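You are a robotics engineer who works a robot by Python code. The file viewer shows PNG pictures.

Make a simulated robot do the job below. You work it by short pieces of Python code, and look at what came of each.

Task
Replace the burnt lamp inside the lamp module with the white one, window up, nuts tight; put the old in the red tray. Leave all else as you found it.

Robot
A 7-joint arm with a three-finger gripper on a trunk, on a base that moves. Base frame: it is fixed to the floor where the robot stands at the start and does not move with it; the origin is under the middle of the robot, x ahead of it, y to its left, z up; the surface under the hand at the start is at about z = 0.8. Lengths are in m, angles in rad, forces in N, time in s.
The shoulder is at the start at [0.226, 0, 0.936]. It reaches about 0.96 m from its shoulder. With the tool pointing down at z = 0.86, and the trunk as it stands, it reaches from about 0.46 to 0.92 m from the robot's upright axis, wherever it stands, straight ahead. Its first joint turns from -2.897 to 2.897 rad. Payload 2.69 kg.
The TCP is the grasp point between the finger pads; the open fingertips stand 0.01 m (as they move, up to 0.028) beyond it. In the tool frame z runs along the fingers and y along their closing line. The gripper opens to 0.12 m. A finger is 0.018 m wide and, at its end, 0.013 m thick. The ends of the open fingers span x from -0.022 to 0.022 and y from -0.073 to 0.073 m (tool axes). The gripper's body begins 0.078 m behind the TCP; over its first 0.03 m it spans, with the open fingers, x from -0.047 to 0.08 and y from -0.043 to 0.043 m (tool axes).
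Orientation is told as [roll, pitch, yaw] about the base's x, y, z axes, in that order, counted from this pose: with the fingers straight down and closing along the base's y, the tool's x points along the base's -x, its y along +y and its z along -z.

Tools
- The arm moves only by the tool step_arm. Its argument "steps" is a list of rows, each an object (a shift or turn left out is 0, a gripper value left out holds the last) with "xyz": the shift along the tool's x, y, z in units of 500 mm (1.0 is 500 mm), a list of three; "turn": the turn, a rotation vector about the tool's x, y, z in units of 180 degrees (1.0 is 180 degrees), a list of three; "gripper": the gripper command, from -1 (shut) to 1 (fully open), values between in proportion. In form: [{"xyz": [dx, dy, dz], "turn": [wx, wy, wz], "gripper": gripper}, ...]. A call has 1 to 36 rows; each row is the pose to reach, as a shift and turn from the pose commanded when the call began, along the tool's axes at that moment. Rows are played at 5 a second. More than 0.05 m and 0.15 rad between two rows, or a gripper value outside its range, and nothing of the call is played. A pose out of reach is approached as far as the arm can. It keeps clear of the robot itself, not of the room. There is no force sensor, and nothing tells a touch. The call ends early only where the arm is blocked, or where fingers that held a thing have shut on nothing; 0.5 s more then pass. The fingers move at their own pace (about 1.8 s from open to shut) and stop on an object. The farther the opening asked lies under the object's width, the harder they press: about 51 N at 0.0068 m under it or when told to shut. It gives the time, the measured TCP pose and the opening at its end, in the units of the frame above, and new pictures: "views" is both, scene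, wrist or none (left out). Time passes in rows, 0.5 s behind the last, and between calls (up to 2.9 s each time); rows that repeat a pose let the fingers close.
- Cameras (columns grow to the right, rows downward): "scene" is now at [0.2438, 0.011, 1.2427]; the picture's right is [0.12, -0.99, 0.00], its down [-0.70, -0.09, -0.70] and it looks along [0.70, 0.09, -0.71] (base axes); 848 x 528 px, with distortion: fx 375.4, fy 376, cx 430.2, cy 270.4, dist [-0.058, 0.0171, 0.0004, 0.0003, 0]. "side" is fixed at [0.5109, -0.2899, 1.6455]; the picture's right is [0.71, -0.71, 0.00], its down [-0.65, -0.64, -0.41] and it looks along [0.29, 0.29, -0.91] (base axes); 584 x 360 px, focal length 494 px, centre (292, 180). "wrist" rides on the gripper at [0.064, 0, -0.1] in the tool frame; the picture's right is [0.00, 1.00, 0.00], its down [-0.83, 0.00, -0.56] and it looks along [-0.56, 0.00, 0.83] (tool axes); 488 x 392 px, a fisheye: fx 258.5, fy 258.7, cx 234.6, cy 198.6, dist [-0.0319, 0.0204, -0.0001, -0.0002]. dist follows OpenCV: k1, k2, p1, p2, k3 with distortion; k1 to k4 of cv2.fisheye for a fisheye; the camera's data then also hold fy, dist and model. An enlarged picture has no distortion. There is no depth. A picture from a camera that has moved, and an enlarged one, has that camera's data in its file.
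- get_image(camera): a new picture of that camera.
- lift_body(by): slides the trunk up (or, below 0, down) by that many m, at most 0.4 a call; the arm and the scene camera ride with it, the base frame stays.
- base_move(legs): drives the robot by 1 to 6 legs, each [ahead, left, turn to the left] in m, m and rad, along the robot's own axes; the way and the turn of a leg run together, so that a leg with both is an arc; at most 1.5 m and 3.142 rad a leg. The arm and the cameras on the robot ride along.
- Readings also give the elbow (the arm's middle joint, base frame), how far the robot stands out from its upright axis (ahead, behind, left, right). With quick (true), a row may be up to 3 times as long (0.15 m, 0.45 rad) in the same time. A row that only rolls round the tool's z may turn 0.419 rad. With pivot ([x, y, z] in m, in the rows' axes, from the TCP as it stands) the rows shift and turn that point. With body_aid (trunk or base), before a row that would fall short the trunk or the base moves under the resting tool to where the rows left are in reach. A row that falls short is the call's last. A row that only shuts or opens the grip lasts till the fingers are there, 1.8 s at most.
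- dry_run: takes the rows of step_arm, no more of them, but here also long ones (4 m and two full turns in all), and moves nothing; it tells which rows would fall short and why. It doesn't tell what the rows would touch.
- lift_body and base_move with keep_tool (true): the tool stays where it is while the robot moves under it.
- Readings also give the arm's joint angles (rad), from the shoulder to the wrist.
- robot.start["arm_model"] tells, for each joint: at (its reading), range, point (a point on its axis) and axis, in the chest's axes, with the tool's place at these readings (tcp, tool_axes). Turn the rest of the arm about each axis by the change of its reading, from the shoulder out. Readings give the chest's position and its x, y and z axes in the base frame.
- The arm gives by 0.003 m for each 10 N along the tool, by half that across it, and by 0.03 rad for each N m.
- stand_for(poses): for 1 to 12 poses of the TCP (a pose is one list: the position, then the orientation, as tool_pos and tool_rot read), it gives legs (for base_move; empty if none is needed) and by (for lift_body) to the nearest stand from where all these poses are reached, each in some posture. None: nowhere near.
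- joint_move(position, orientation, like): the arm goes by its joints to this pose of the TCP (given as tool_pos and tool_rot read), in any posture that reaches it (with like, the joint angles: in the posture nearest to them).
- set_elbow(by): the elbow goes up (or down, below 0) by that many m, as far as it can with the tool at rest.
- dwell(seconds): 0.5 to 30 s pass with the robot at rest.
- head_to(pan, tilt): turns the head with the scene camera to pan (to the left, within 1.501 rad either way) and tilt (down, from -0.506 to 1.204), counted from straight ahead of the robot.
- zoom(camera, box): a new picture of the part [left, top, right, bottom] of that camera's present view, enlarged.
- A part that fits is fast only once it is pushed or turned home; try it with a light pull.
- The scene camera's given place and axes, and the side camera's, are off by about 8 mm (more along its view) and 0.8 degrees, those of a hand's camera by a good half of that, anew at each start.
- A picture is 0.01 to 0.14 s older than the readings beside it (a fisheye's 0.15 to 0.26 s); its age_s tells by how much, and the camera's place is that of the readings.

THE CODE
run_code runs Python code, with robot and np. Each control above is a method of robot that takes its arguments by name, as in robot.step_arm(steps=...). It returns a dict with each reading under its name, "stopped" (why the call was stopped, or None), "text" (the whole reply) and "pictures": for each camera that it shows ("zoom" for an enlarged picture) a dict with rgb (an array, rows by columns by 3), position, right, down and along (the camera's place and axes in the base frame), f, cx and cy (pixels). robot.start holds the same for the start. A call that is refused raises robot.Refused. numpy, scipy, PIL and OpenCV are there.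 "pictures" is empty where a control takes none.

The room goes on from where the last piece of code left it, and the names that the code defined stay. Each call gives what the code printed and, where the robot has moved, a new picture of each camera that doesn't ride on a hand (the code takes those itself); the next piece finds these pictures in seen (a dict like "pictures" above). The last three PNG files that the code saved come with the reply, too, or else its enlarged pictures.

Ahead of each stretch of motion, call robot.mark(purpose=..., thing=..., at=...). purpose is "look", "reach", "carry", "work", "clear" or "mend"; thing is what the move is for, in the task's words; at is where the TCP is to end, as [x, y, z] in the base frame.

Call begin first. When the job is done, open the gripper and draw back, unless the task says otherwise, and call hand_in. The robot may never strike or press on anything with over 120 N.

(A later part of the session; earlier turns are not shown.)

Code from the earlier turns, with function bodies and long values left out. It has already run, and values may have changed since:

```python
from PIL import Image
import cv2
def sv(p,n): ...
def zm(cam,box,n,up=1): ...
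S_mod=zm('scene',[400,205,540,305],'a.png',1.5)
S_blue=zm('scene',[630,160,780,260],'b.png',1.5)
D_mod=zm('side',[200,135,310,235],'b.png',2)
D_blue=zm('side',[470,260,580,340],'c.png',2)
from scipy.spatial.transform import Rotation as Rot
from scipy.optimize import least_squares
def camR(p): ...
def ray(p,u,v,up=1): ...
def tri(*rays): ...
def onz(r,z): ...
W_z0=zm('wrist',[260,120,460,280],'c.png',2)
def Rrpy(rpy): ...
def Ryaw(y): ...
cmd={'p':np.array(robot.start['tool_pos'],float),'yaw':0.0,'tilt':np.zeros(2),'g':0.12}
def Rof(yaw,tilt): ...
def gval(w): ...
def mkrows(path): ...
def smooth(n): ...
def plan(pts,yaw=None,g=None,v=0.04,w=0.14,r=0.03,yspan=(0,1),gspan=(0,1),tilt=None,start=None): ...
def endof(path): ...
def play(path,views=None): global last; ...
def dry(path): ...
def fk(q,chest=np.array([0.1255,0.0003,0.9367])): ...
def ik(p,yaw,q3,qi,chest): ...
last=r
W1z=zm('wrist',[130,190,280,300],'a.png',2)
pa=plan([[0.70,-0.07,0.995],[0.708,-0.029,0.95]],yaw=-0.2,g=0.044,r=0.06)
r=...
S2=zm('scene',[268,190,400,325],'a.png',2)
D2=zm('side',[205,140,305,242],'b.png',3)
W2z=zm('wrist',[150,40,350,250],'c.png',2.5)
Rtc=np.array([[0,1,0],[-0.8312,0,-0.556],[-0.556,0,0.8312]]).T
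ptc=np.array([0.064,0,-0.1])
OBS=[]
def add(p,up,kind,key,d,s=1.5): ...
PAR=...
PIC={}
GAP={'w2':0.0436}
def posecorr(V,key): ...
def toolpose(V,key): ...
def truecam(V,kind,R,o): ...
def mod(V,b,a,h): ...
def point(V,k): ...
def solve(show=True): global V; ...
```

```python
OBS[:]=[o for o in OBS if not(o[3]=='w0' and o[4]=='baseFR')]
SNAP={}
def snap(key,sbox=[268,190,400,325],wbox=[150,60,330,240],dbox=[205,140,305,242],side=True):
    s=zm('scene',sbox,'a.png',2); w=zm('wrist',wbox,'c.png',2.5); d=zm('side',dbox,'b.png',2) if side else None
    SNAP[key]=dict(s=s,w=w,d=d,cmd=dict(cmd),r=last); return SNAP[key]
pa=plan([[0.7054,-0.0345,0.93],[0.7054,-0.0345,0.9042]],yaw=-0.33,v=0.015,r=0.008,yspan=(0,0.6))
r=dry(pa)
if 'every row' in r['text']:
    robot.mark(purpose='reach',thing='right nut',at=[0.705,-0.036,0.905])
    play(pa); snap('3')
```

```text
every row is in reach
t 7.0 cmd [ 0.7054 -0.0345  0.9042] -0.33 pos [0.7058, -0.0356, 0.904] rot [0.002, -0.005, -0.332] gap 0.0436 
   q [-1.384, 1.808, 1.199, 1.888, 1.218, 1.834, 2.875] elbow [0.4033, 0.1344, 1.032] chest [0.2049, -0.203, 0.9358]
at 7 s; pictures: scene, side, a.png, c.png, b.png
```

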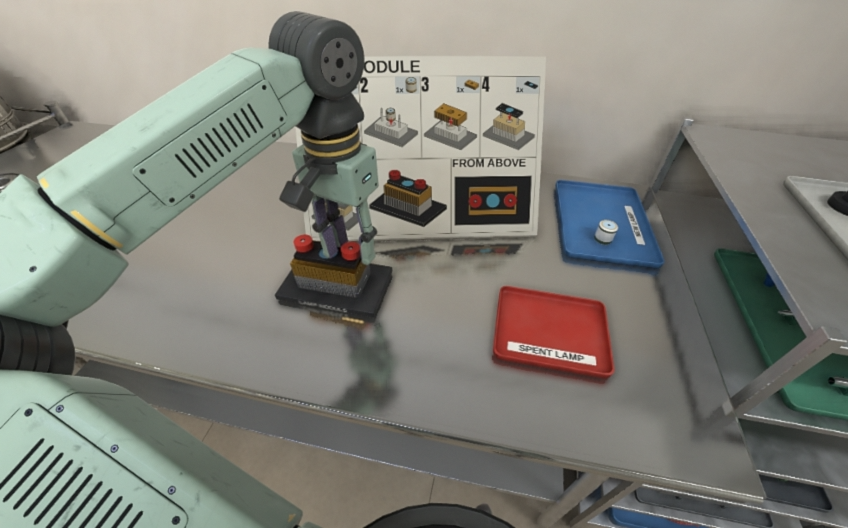

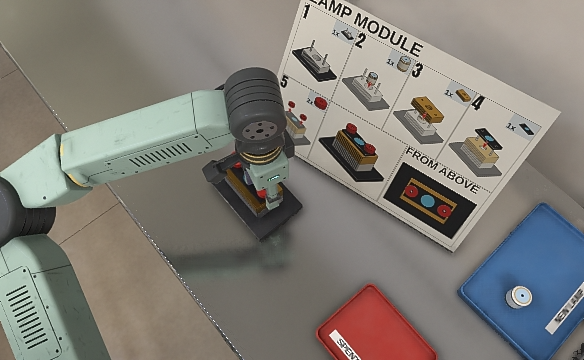

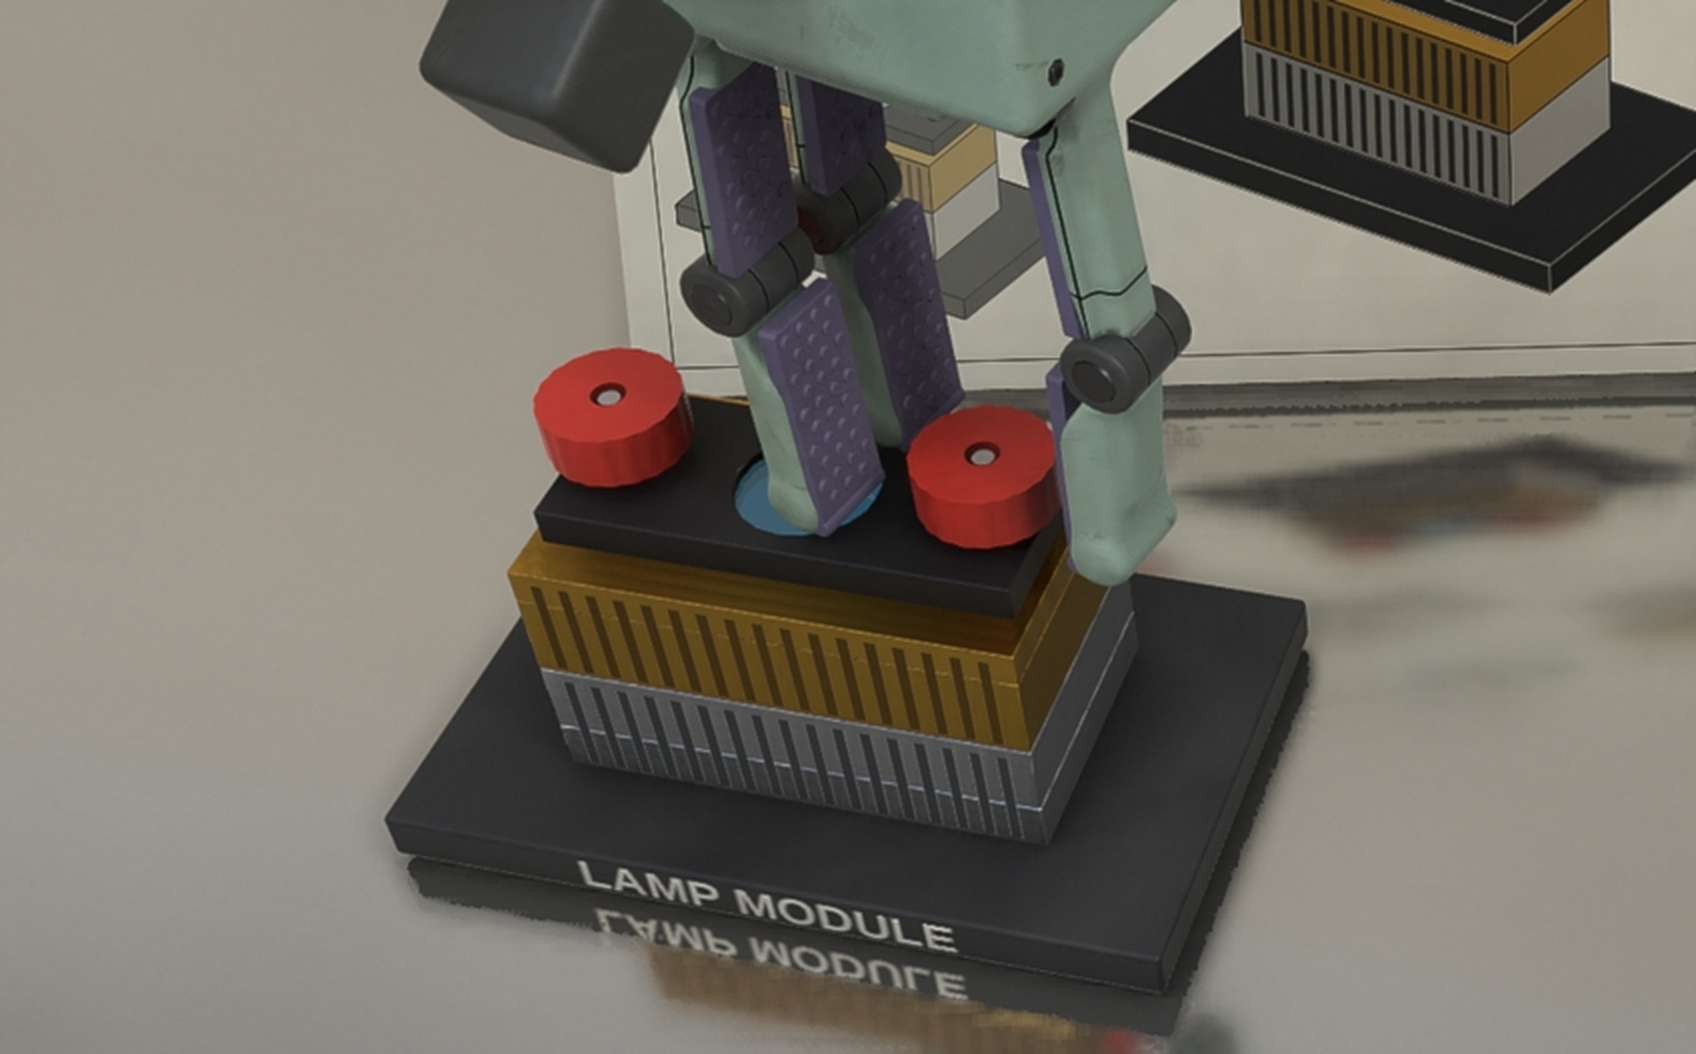

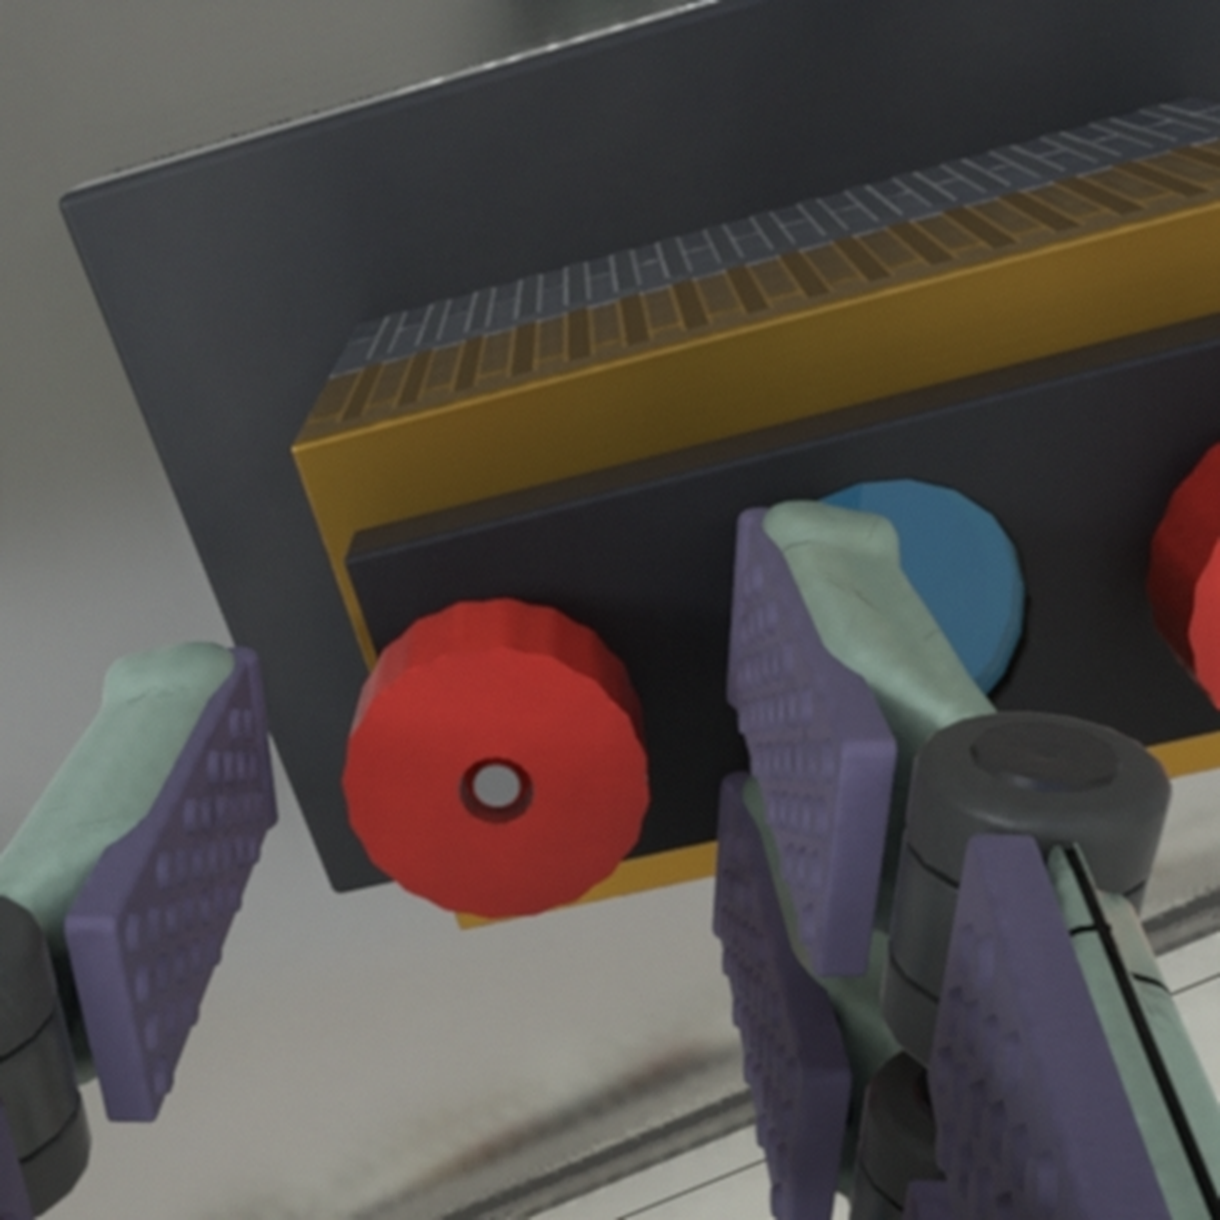

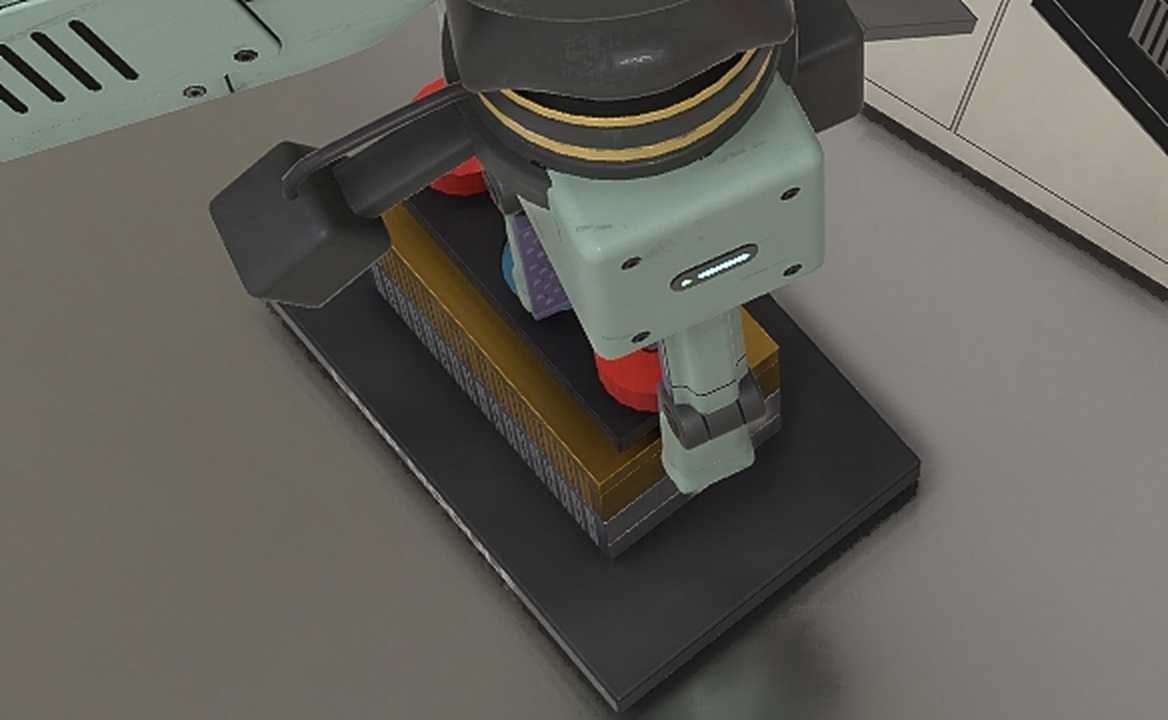

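```python
s=SNAP['3']; GAP['w3']=0.0436
add(s['w'],2.5,'wrist','w3',dict(baseFR=(60,203),baseBR=(337,892),goldFR=(293,449),goldBR=(463,930),plFR=(346,561),nutR=(496,790)),2)
add(s['w'],2.5,'wrist','w3',{'f:w3:0':(740,513),'f:w3:1':(727,696),'f:w3:2':(723,776),'f:w3:3':(713,926),'f:w3:4':(256,650),'f:w3:5':(279,820)},3.5)
add(s['s'],2,'scene','s2',{'f:w3:0':(827,536),'f:w3:1':(886,478),'f:w3:3':(965,400)},3)
add(s['d'],2,'side','d',{'f:w3:0':(536,320)},3)
PAR['tip']=([0.0275],0.001)
solve(2)
def intool(key,X):
    Rt,t=toolpose(V,key); return Rt.T@(X-t)
print(point(V,'nutR'),point(V,'nutL'),toolpose(V,'w3')[1],intool('w3',point(V,'nutR')))
def cray(p,kind,key,u,v,up):
    R,o=truecam(V,kind,*(posecorr(V,key) if key in PIC else (camR(p),np.array(p['position']))))
    d=R@np.array([((u+.5)/up-p['cx'])/p['f'],((v+.5)/up-p['cy'])/p['f'],1]); return o,d/np.linalg.norm(d)
def tray(p,u,v,up):
    R,o=truecam(V,'wrist',Rtc,ptc); d=R@np.array([((u+.5)/up-p['cx'])/p['f'],((v+.5)/up-p['cy'])/p['f'],1]); return o,d/np.linalg.norm(d)
zt=point(V,'nutR')[2]
f=lambda u,v:onz(cray(s['w'],'wrist','w3',u,v,2.5),zt)
print('nut dia',np.linalg.norm(f(343,785)-f(650,785)),'hole',np.linalg.norm(f(460,790)-f(533,790)),'stud tip',np.linalg.norm(f(472,785)-f(520,785)))
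```

```text
rms 0.6911549754567426 [('s2', 'sbFR', array([2.8, 1.8])), ('d', 'plFR', array([0.6, 2.7]))]
c [0.7083 0.0018 0.8024] +- [0.0004 0.0005 0.0012]
yaw [-0.0826] +- [0.0024]
base [0.1594 0.0988 0.0097] +- [0.0004 0.0003 0.0003]
blk [0.0998 0.0553] +- [0.0003 0.0002]
h [0.0371 0.063  0.0711 0.0861] +- [0.0003 0.0003 0.0004 0.0004]
pl [0.0935 0.0373] +- [0.0003 0.0003]
sp [0.0742] +- [0.0003]
lamp [ 0.8849 -0.4492  0.8367] +- [0.0016 0.0011 0.0017]
tip [0.0277] +- [0.001]
fw [0.0002 0.0003] +- [0.0001 0.0001]
scene [ 0.0026 -0.0035 -0.003   0.0003  0.0042 -0.0121] +- [0.0013 0.0017 0.0016 0.0026 0.0021 0.0018]
side [ 0.0014  0.0107 -0.0021  0.0081  0.0009 -0.0051] +- [0.0022 0.0025 0.0021 0.0029 0.0025 0.0024]
wrist [ 0.0068  0.0025 -0.0014 -0.0045 -0.0004  0.0021] +- [0.0003 0.0006 0.001  0.0019 0.002  0.0023]
ns0 [-0.0001  0.      0.0001 -0.     -0.      0.0001] +- [0.0005 0.0004 0.0004 0.0005 0.0005 0.0005]
ns2 [ 0.0001 -0.     -0.0001  0.      0.     -0.0001] +- [0.0005 0.0004 0.0004 0.0005 0.0005 0.0005]
nw2 [ 0.      0.0009 -0.0002  0.0003 -0.0001  0.0006] +- [0.0004 0.0005 0.0004 0.0017 0.0016 0.0016]
nw1 [-0.0001  0.     -0.0001  0.0003  0.0011  0.    ] +- [0.0005 0.0005 0.0005 0.0019 0.0018 0.0019]
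nw0 [ 0.0001 -0.      0.     -0.0001 -0.0004 -0.0002] +- [0.0005 0.0005 0.0005 0.0019 0.0018 0.0019]
nw3 [ 0.     -0.0007  0.0003 -0.001  -0.0004 -0.0006] +- [0.0004 0.0005 0.0004 0.0018 0.0018 0.0017]
[ 0.7052 -0.0351  0.8885] [0.7113 0.0388 0.8885] [ 0.7055 -0.0356  0.9042] [0.0005 0.0003 0.0157]
nut dia 0.027347737967434886 hole 0.006516680297128999 stud tip 0.004275868921779627
at 7 s; pictures: none, as the robot has not moved
```

```python
def grip(g,start=None):
    st=start or cmd; return [(np.array(st['p']),st['yaw'],g,np.array(st['tilt']))]
def roll(yaw,start=None,w=0.35): 
    st=start or cmd; return plan([st['p']],yaw=yaw,w=w,start=st)
robot.mark(purpose='work',thing='right nut (unscrew)',at=[0.705,-0.035,0.905])
play(grip(0.019)+roll(2.55)); s=snap('4',side=False)
```

```text
t 10.6 cmd [ 0.7054 -0.0345  0.9042] 2.55 pos [0.7049, -0.0337, 0.9041] rot [0.001, -0.006, 2.548] gap 0.0262 
   q [-1.44, 1.977, 1.312, 1.887, 1.103, 1.677, 0.066] elbow [0.3834, 0.1181, 1.0847] chest [0.206, -0.2028, 0.9357]
at 11 s; pictures: scene, side, a.png, c.png
```

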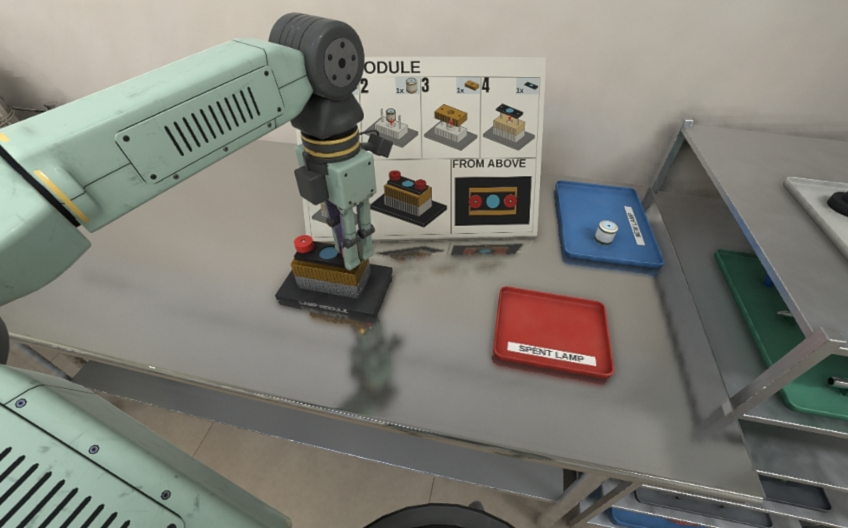

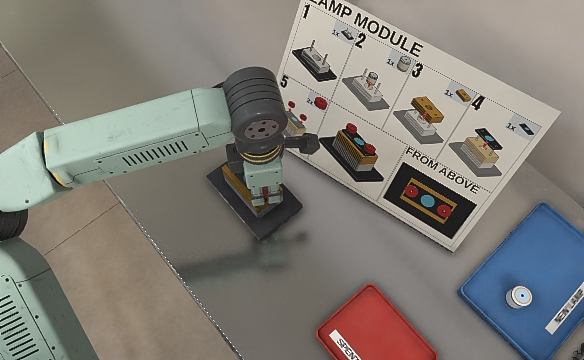

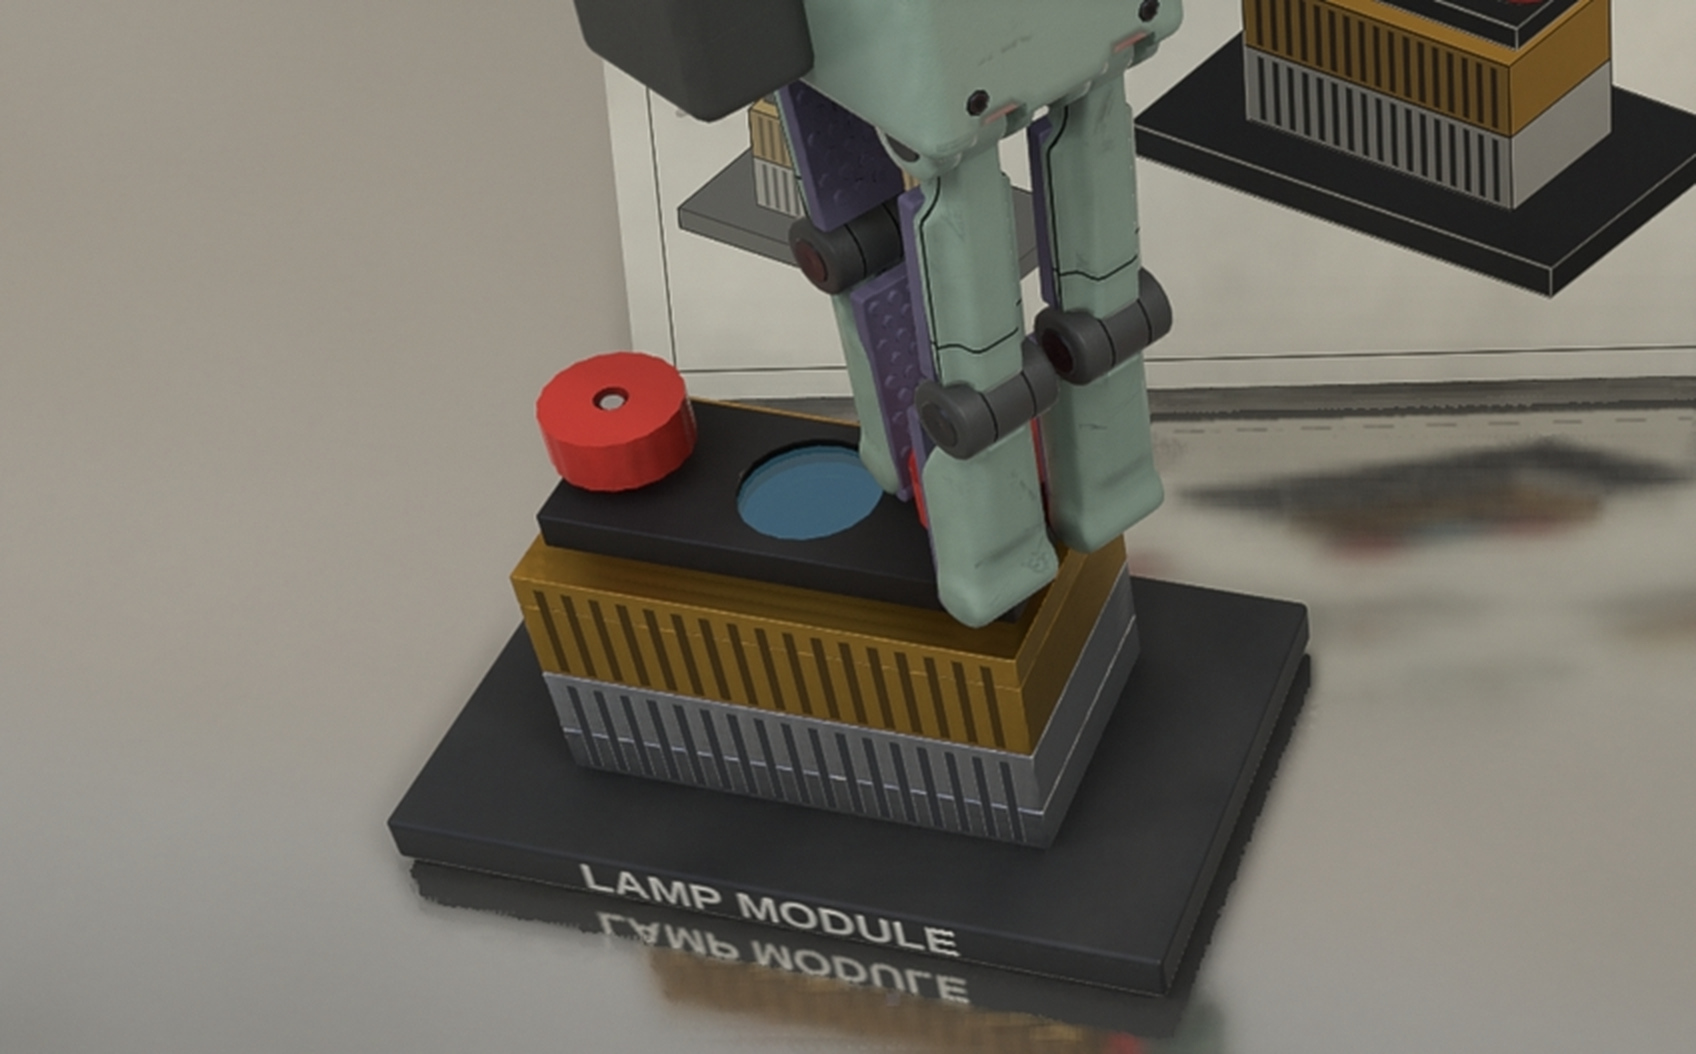

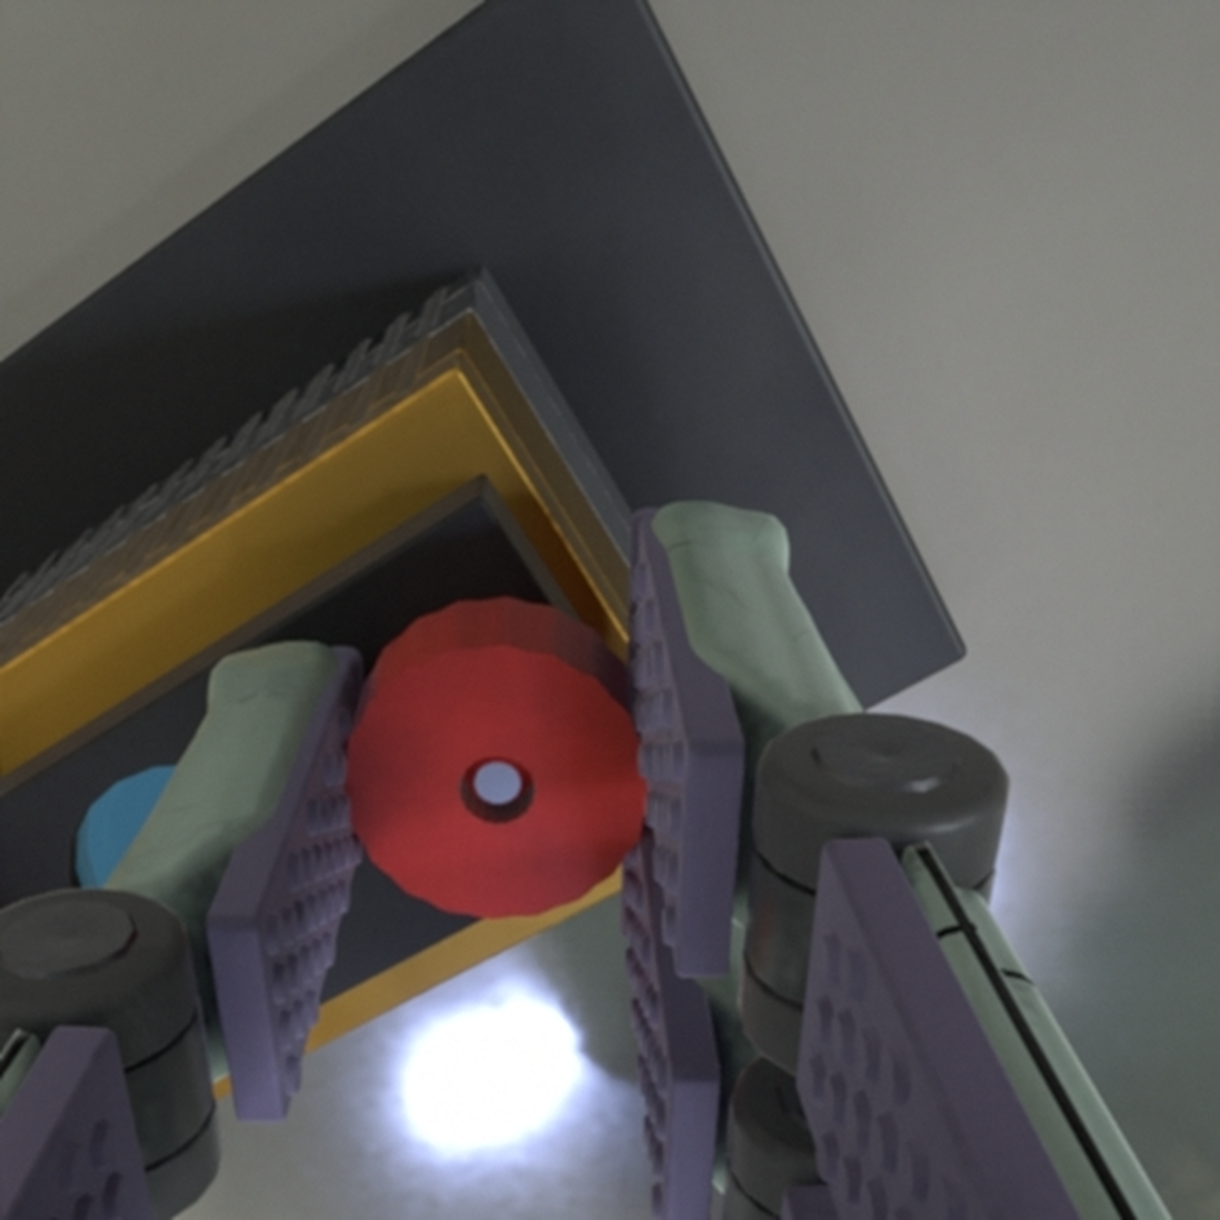

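```python
def stud(name='b.png',box=[195,148,251,204]):
    p=robot.zoom(camera='wrist',box=box)['pictures']['zoom']; a=p['rgb'].astype(float)
    Image.fromarray(p['rgb']).resize((976,976),Image.LANCZOS).save(name)
    return p,studm(p)
def studm(p):
    a=p['rgb'].astype(float)
    red=((a[...,0]>1.5*a[...,1])&(a[...,0]>1.5*a[...,2])&(a[...,0]>25)).astype(np.uint8)
    n,lab,st,cen=cv2.connectedComponentsWithStats(1-red)
    R,o=truecam(V,'wrist',Rtc,ptc); q=R.T@(np.array([0,0,0.016])-o); c0=np.array([q[0]/q[2]*p['f']+p['cx'],q[1]/q[2]*p['f']+p['cy']]); sc=p['f']/q[2]*1e-3
    ks=[i for i in range(1,n) if 0.5*sc*sc<st[i,4]<45*sc*sc and np.linalg.norm(cen[i]-c0)<7*sc]
    sc_=None
    if ks: i=max(ks,key=lambda i:st[i,4]); sc_=cen[i]
    yy,xx=np.mgrid[:a.shape[0],:a.shape[1]]; d=np.hypot(xx-c0[0],yy-c0[1])
    rr=a[...,0]-a[...,1]; top=np.median(rr[(d>6*sc)&(d<8*sc)])
    m=((rr<0.78*top)&(d<7*sc)).astype(np.uint8); m=cv2.morphologyEx(m,cv2.MORPH_OPEN,np.ones((3,3)))
    cs,_=cv2.findContours(m,cv2.RETR_EXTERNAL,cv2.CHAIN_APPROX_NONE); e=cv2.fitEllipse(max(cs,key=len))
    H=onz(tray(p,*e[0],1),0.0157); out={'hole':H,'d':np.array(e[1])/sc}
    if sc_ is not None:
        o,dd=tray(p,*sc_,1); S=o+dd*(H[0]-o[0])/dd[0]; out['depth_mm']=round((S[2]-H[2])*1e3,2); out['dy_mm']=round((S[1]-H[1])*1e3,2); out['area']=round(st[i,4]/sc/sc,1)
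    print(out); return out
studm(SNAP['3']['w']); studm(SNAP['4']['w'])
def helix(yaw,dz,start=None,w=0.35):
    st=start or cmd; sg=np.sign(yaw-st['yaw'])
    a=[(np.array(st['p'])+[0,0,dz],st['yaw']+sg*0.12,None,np.array(st['tilt']))]
    y=a[0][1]; n=int(np.ceil((abs(yaw-y)-0.12)/w))
    for k in range(1,n+1): a.append((a[0][0],y+(yaw-sg*0.12-y)*k/n,None,a[0][3]))
    a.append((a[0][0],yaw,None,a[0][3])); return a
pa=helix(5.45,0.0025); r=dry(pa)
if 'every row' in r['text']:
    play(pa); s=snap('5',side=False); stud()
```

```text
{'hole': array([0.0004, 0.0003, 0.0157]), 'd': array([5.6086, 6.8194]), 'depth_mm': np.float64(1.03), 'dy_mm': np.float64(-0.01), 'area': np.float64(12.6)}
{'hole': array([0.0004, 0.0004, 0.0157]), 'd': array([5.4557, 6.7698]), 'depth_mm': np.float64(1.14), 'dy_mm': np.float64(0.02), 'area': np.float64(15.3)}
every row is in reach
t 12.9 cmd [ 0.7054 -0.0345  0.9067] 5.45 pos [0.7053, -0.0354, 0.9039] rot [-0.001, -0.005, -0.833] gap 0.0262 
   q [-1.438, 1.957, 1.295, 1.89, 1.114, 1.689, -2.847] elbow [0.3862, 0.1219, 1.0826] chest [0.2063, -0.2031, 0.9355]
{'hole': array([0.0006, 0.0003, 0.0157]), 'd': array([5.9075, 6.8474]), 'depth_mm': np.float64(1.85), 'dy_mm': np.float64(0.01), 'area': np.float64(11.5)}
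at 13 s; pictures: scene, side, a.png, c.png, b.png
```

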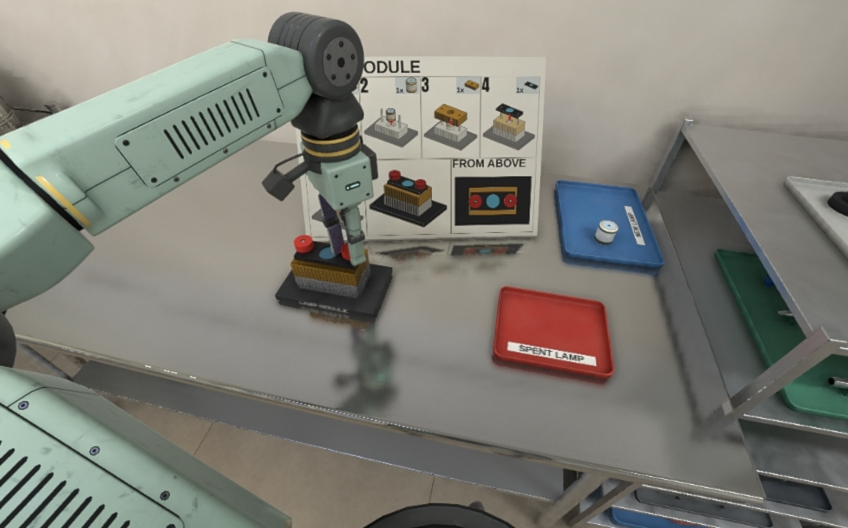

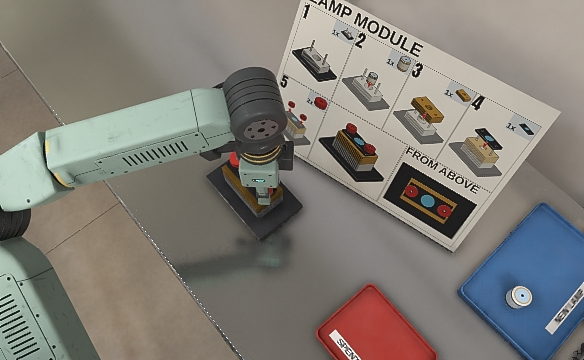

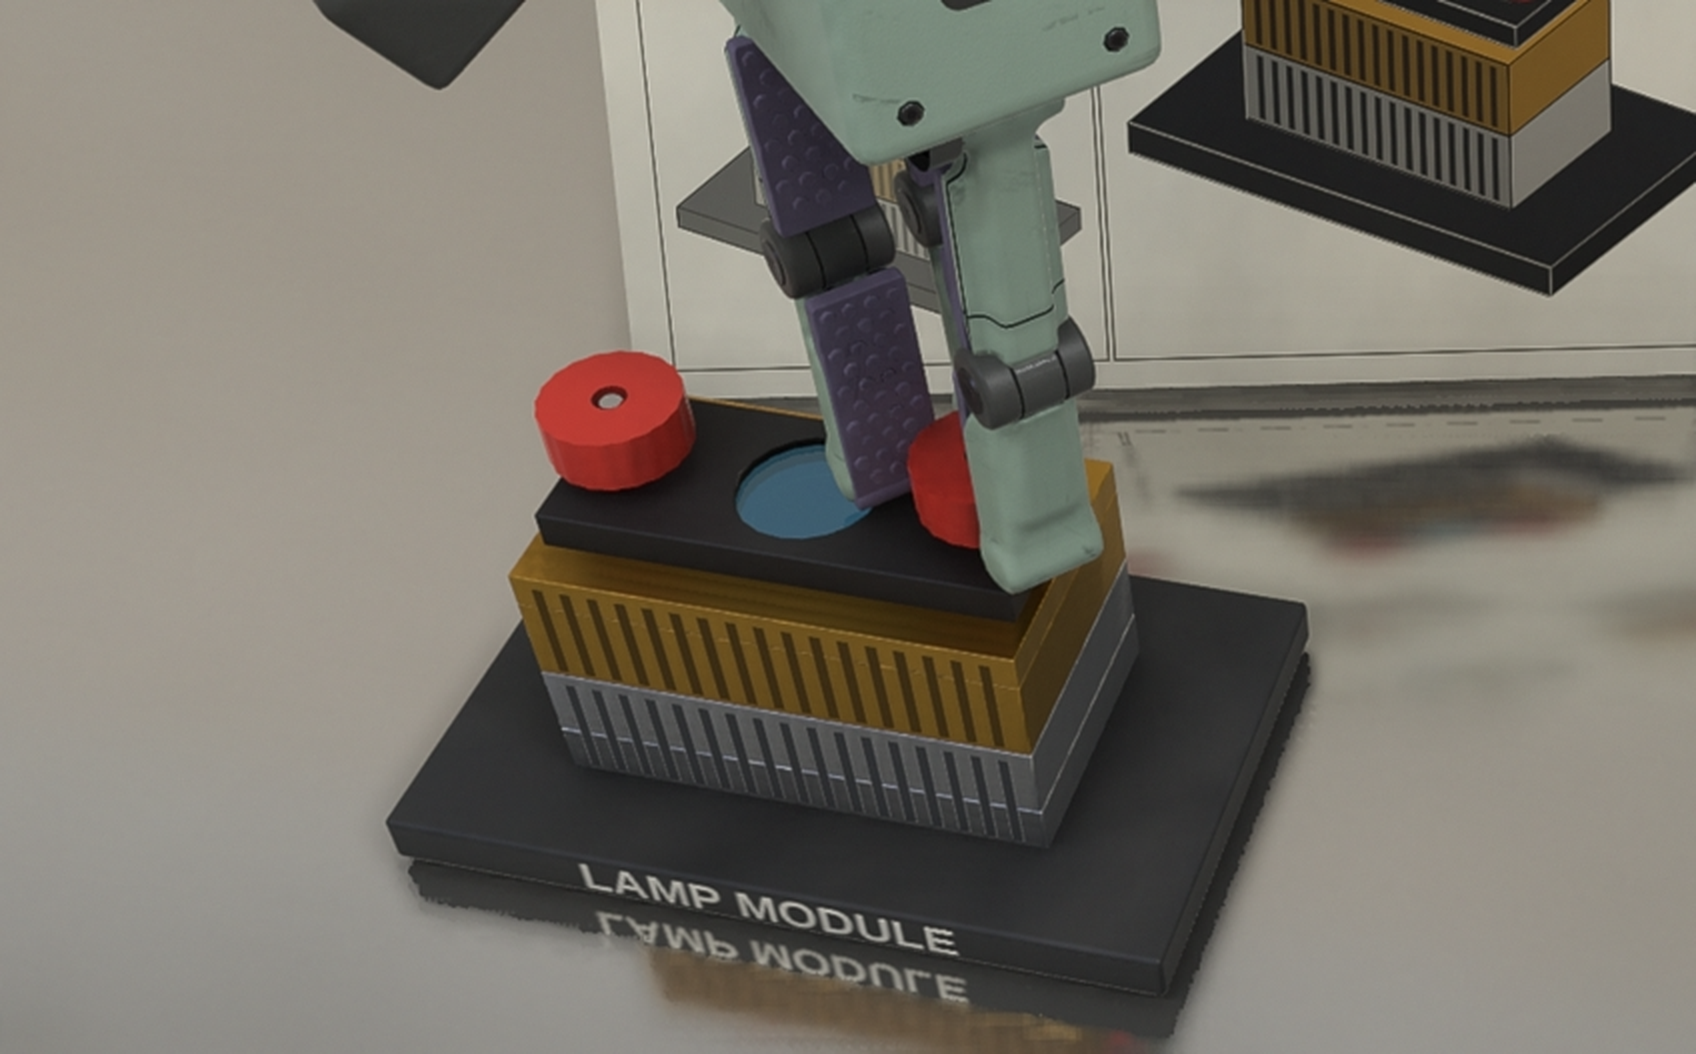

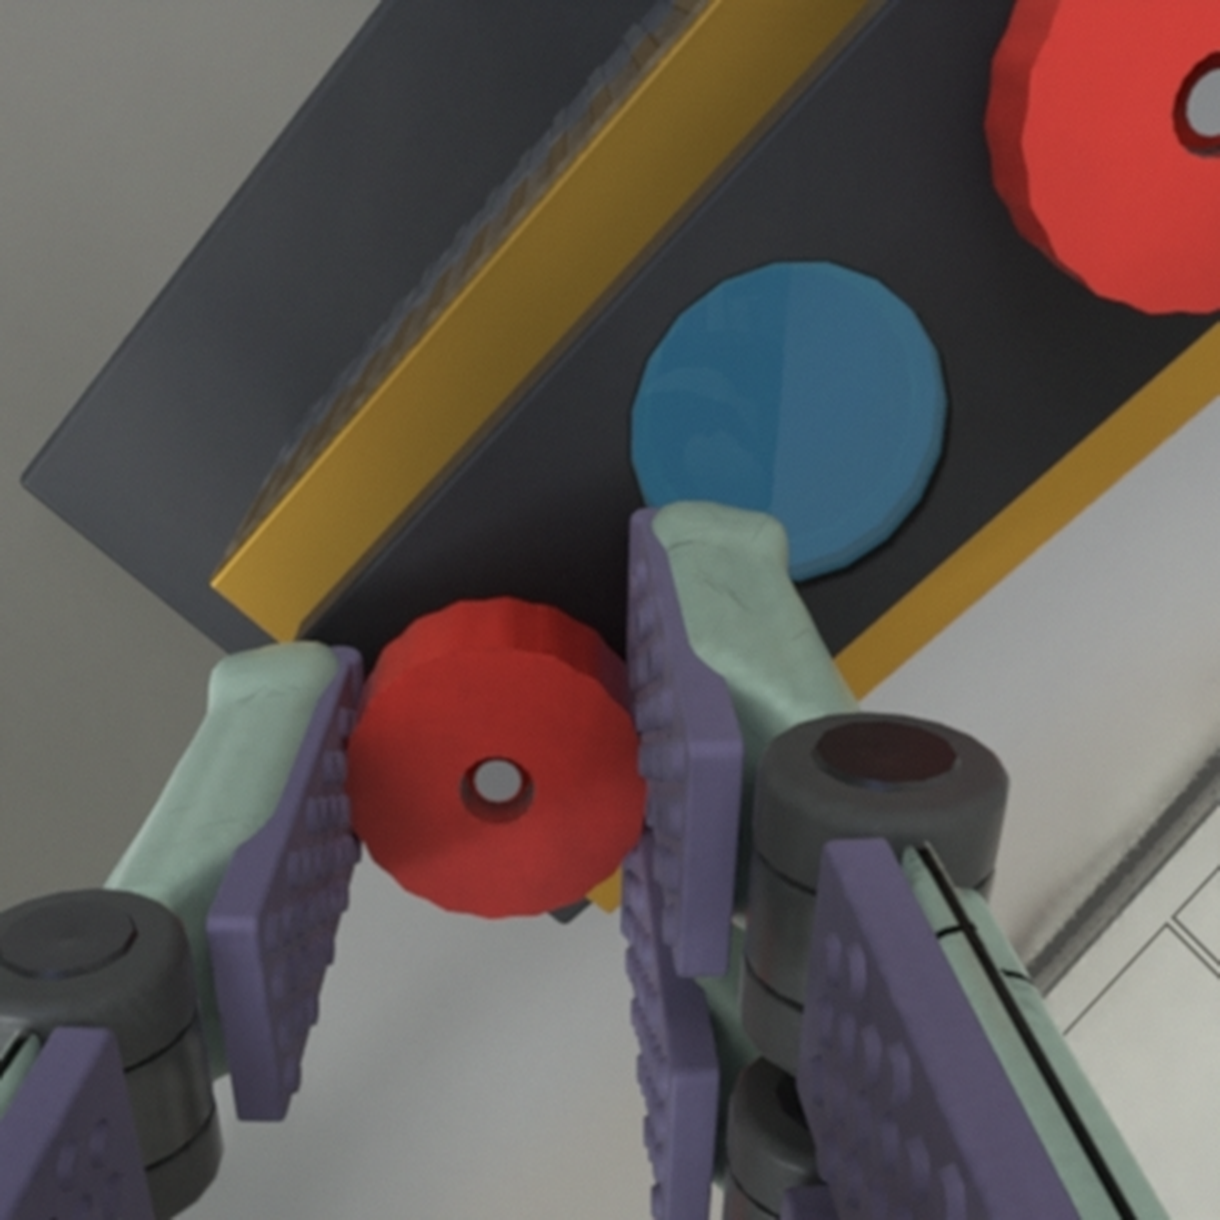

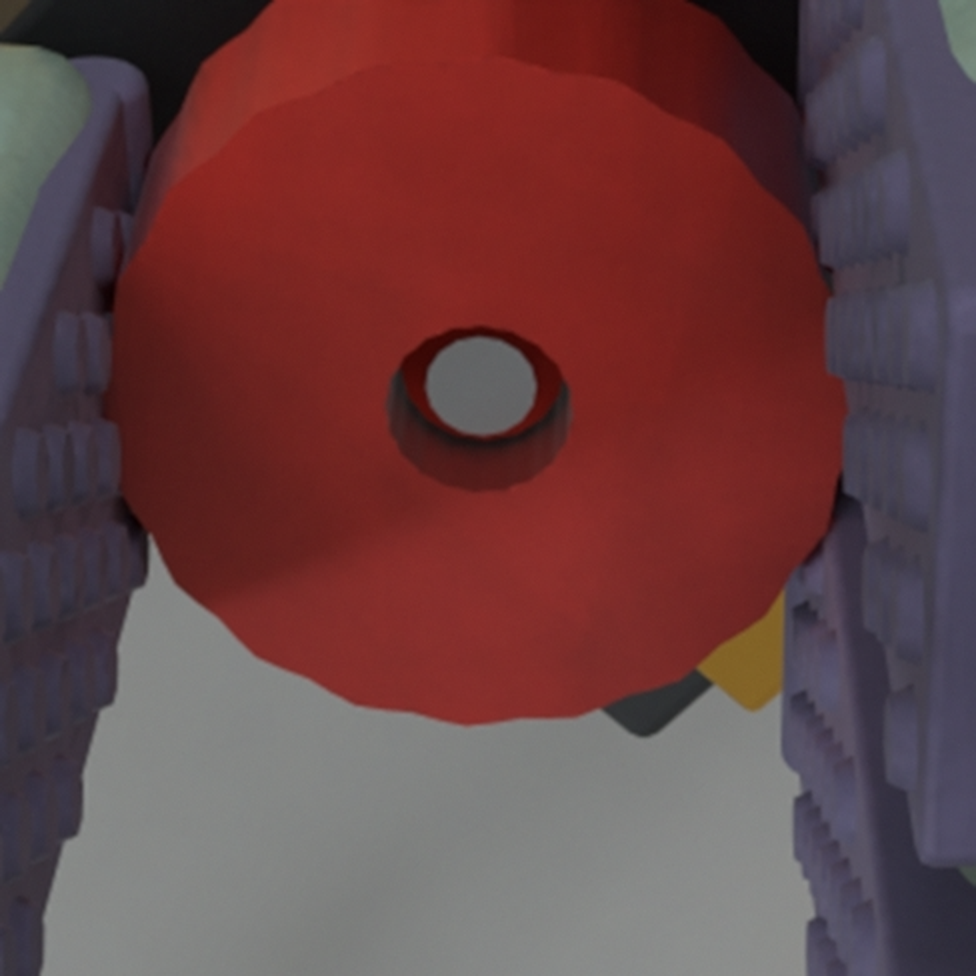

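```python
Y0,Y1=-0.33,5.45
def back(z,yaw,g=0.037,w=0.41):
    p=np.array([cmd['p'][0],cmd['p'][1],z]); sg=np.sign(yaw-cmd['yaw'])
    a=grip(g); a+=helix(yaw,z-cmd['p'][2],w=w); return a
def stroke(z,lead=0.0035):
    a=back(z,Y0); play(a)
    a=grip(0.019); a+=helix(Y1,lead,w=0.4); play(a)
robot.mark(purpose='work',thing='right nut (unscrew)',at=[0.705,-0.035,0.907])
stroke(0.9049); p,m=stud(); s=zm('scene',[268,190,400,325],'a.png',1.5)
```

```text
t 17.1 cmd [ 0.7054 -0.0345  0.9049] -0.33 pos [0.7051, -0.0342, 0.9037] rot [-0.003, -0.001, -0.33] gap 0.0364 
   q [-1.381, 1.794, 1.19, 1.89, 1.225, 1.847, 2.868] elbow [0.4025, 0.1335, 1.0282] chest [0.2061, -0.2031, 0.9357]
t 21.5 cmd [ 0.7054 -0.0345  0.9084] 5.45 pos [0.7052, -0.0365, 0.9055] rot [-0.002, 0.006, -0.832] gap 0.0259 
   q [-1.442, 1.984, 1.312, 1.887, 1.096, 1.676, -2.834] elbow [0.3814, 0.1143, 1.0884] chest [0.2061, -0.203, 0.9354]
{'hole': array([-0.0005,  0.0004,  0.0157]), 'd': array([5.9263, 6.7985]), 'depth_mm': np.float64(2.66), 'dy_mm': np.float64(0.01), 'area': np.float64(11.0)}
at 21 s; pictures: scene, side, b.png, a.png
```

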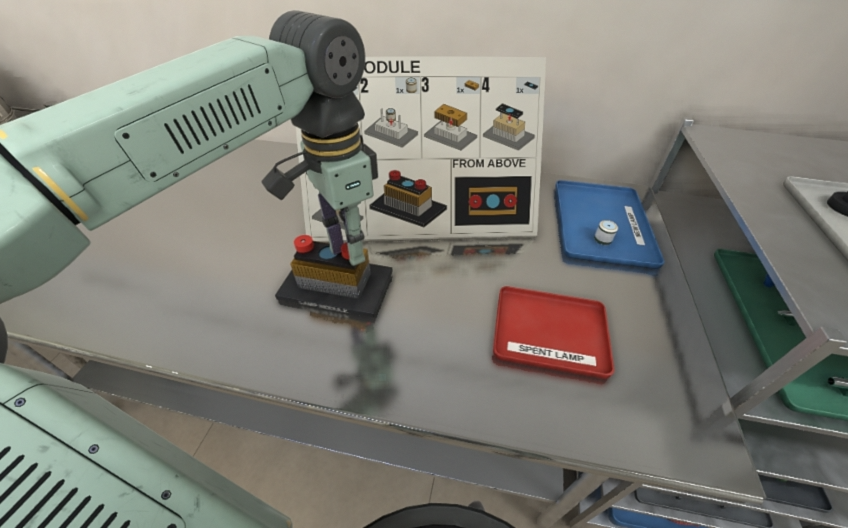

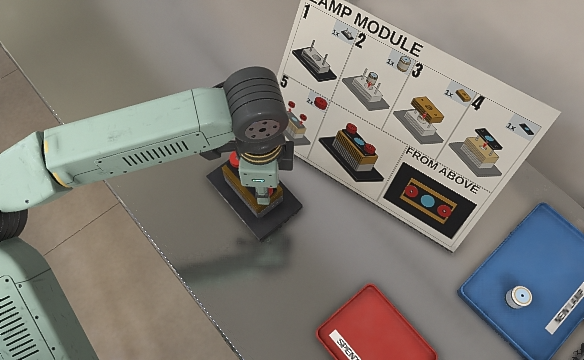

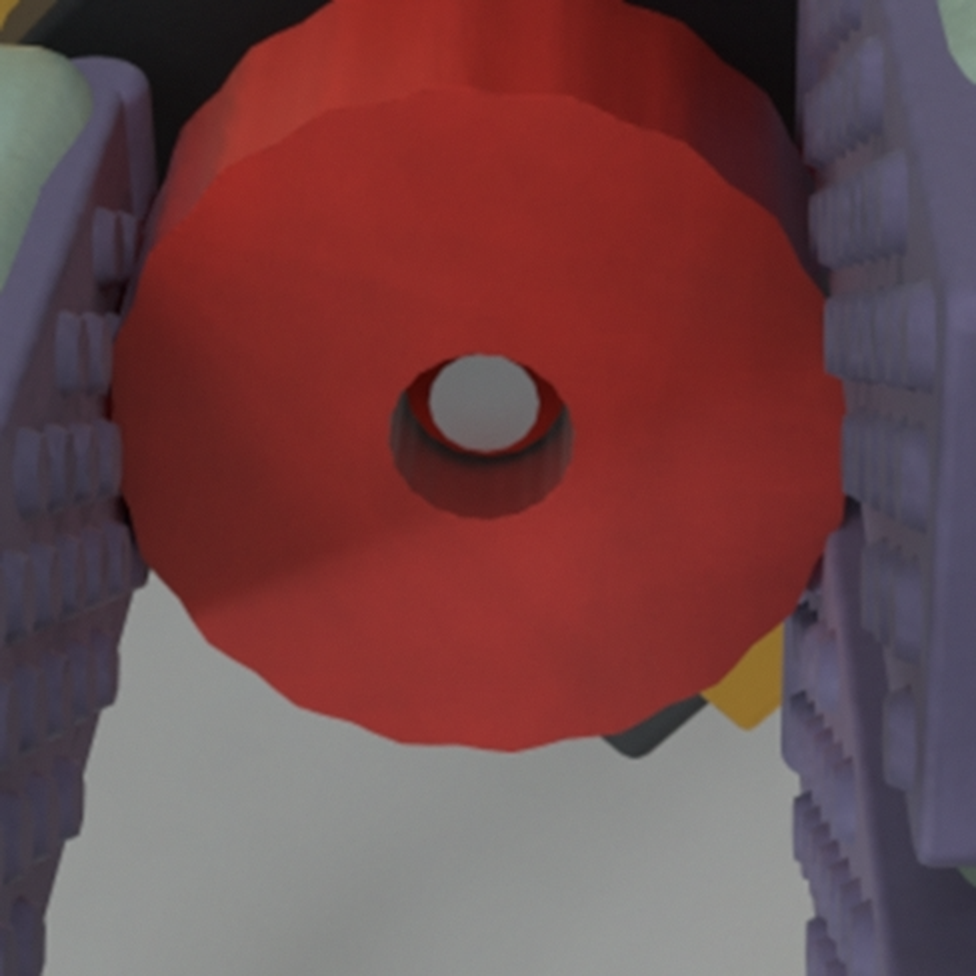

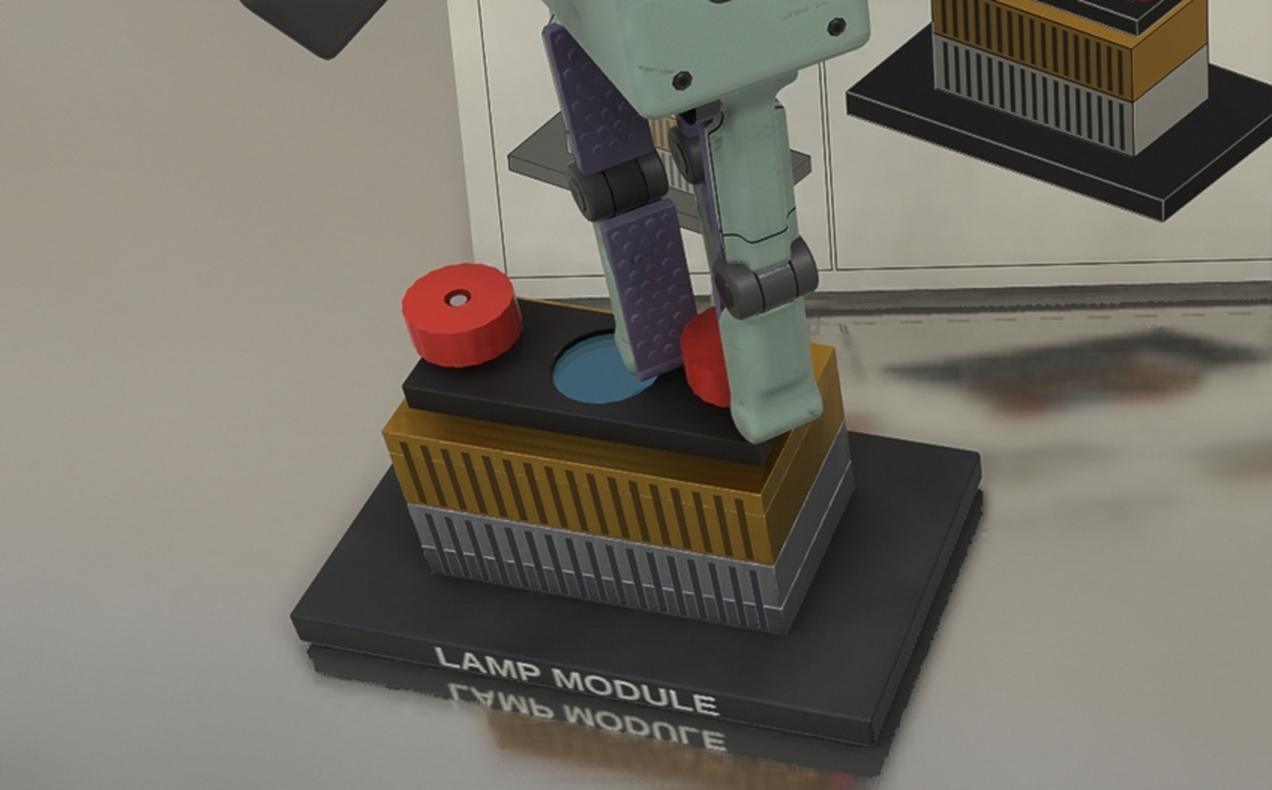

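```python
stroke(0.9060); p,m=stud(); s=zm('scene',[268,190,400,325],'a.png',1.5)
```

```text
t 25.5 cmd [ 0.7054 -0.0345  0.906 ] -0.33 pos [0.7051, -0.0356, 0.9051] rot [-0.002, -0.001, -0.338] gap 0.0364 
   q [-1.386, 1.81, 1.196, 1.888, 1.213, 1.834, 2.878] elbow [0.4069, 0.1301, 1.0337] chest [0.2059, -0.203, 0.936]
t 29.9 cmd [ 0.7054 -0.0345  0.9095] 5.45 pos [0.7053, -0.0345, 0.9065] rot [-0.001, -0.005, -0.832] gap 0.0262 
   q [-1.443, 1.974, 1.3, 1.887, 1.098, 1.679, -2.836] elbow [0.381, 0.1148, 1.0846] chest [0.2062, -0.203, 0.9362]
{'hole': array([0.0001, 0.0004, 0.0157]), 'd': array([5.919, 6.774]), 'depth_mm': np.float64(3.34), 'dy_mm': np.float64(-0.0), 'area': np.float64(9.2)}
at 30 s; pictures: scene, side, b.png, a.png
```

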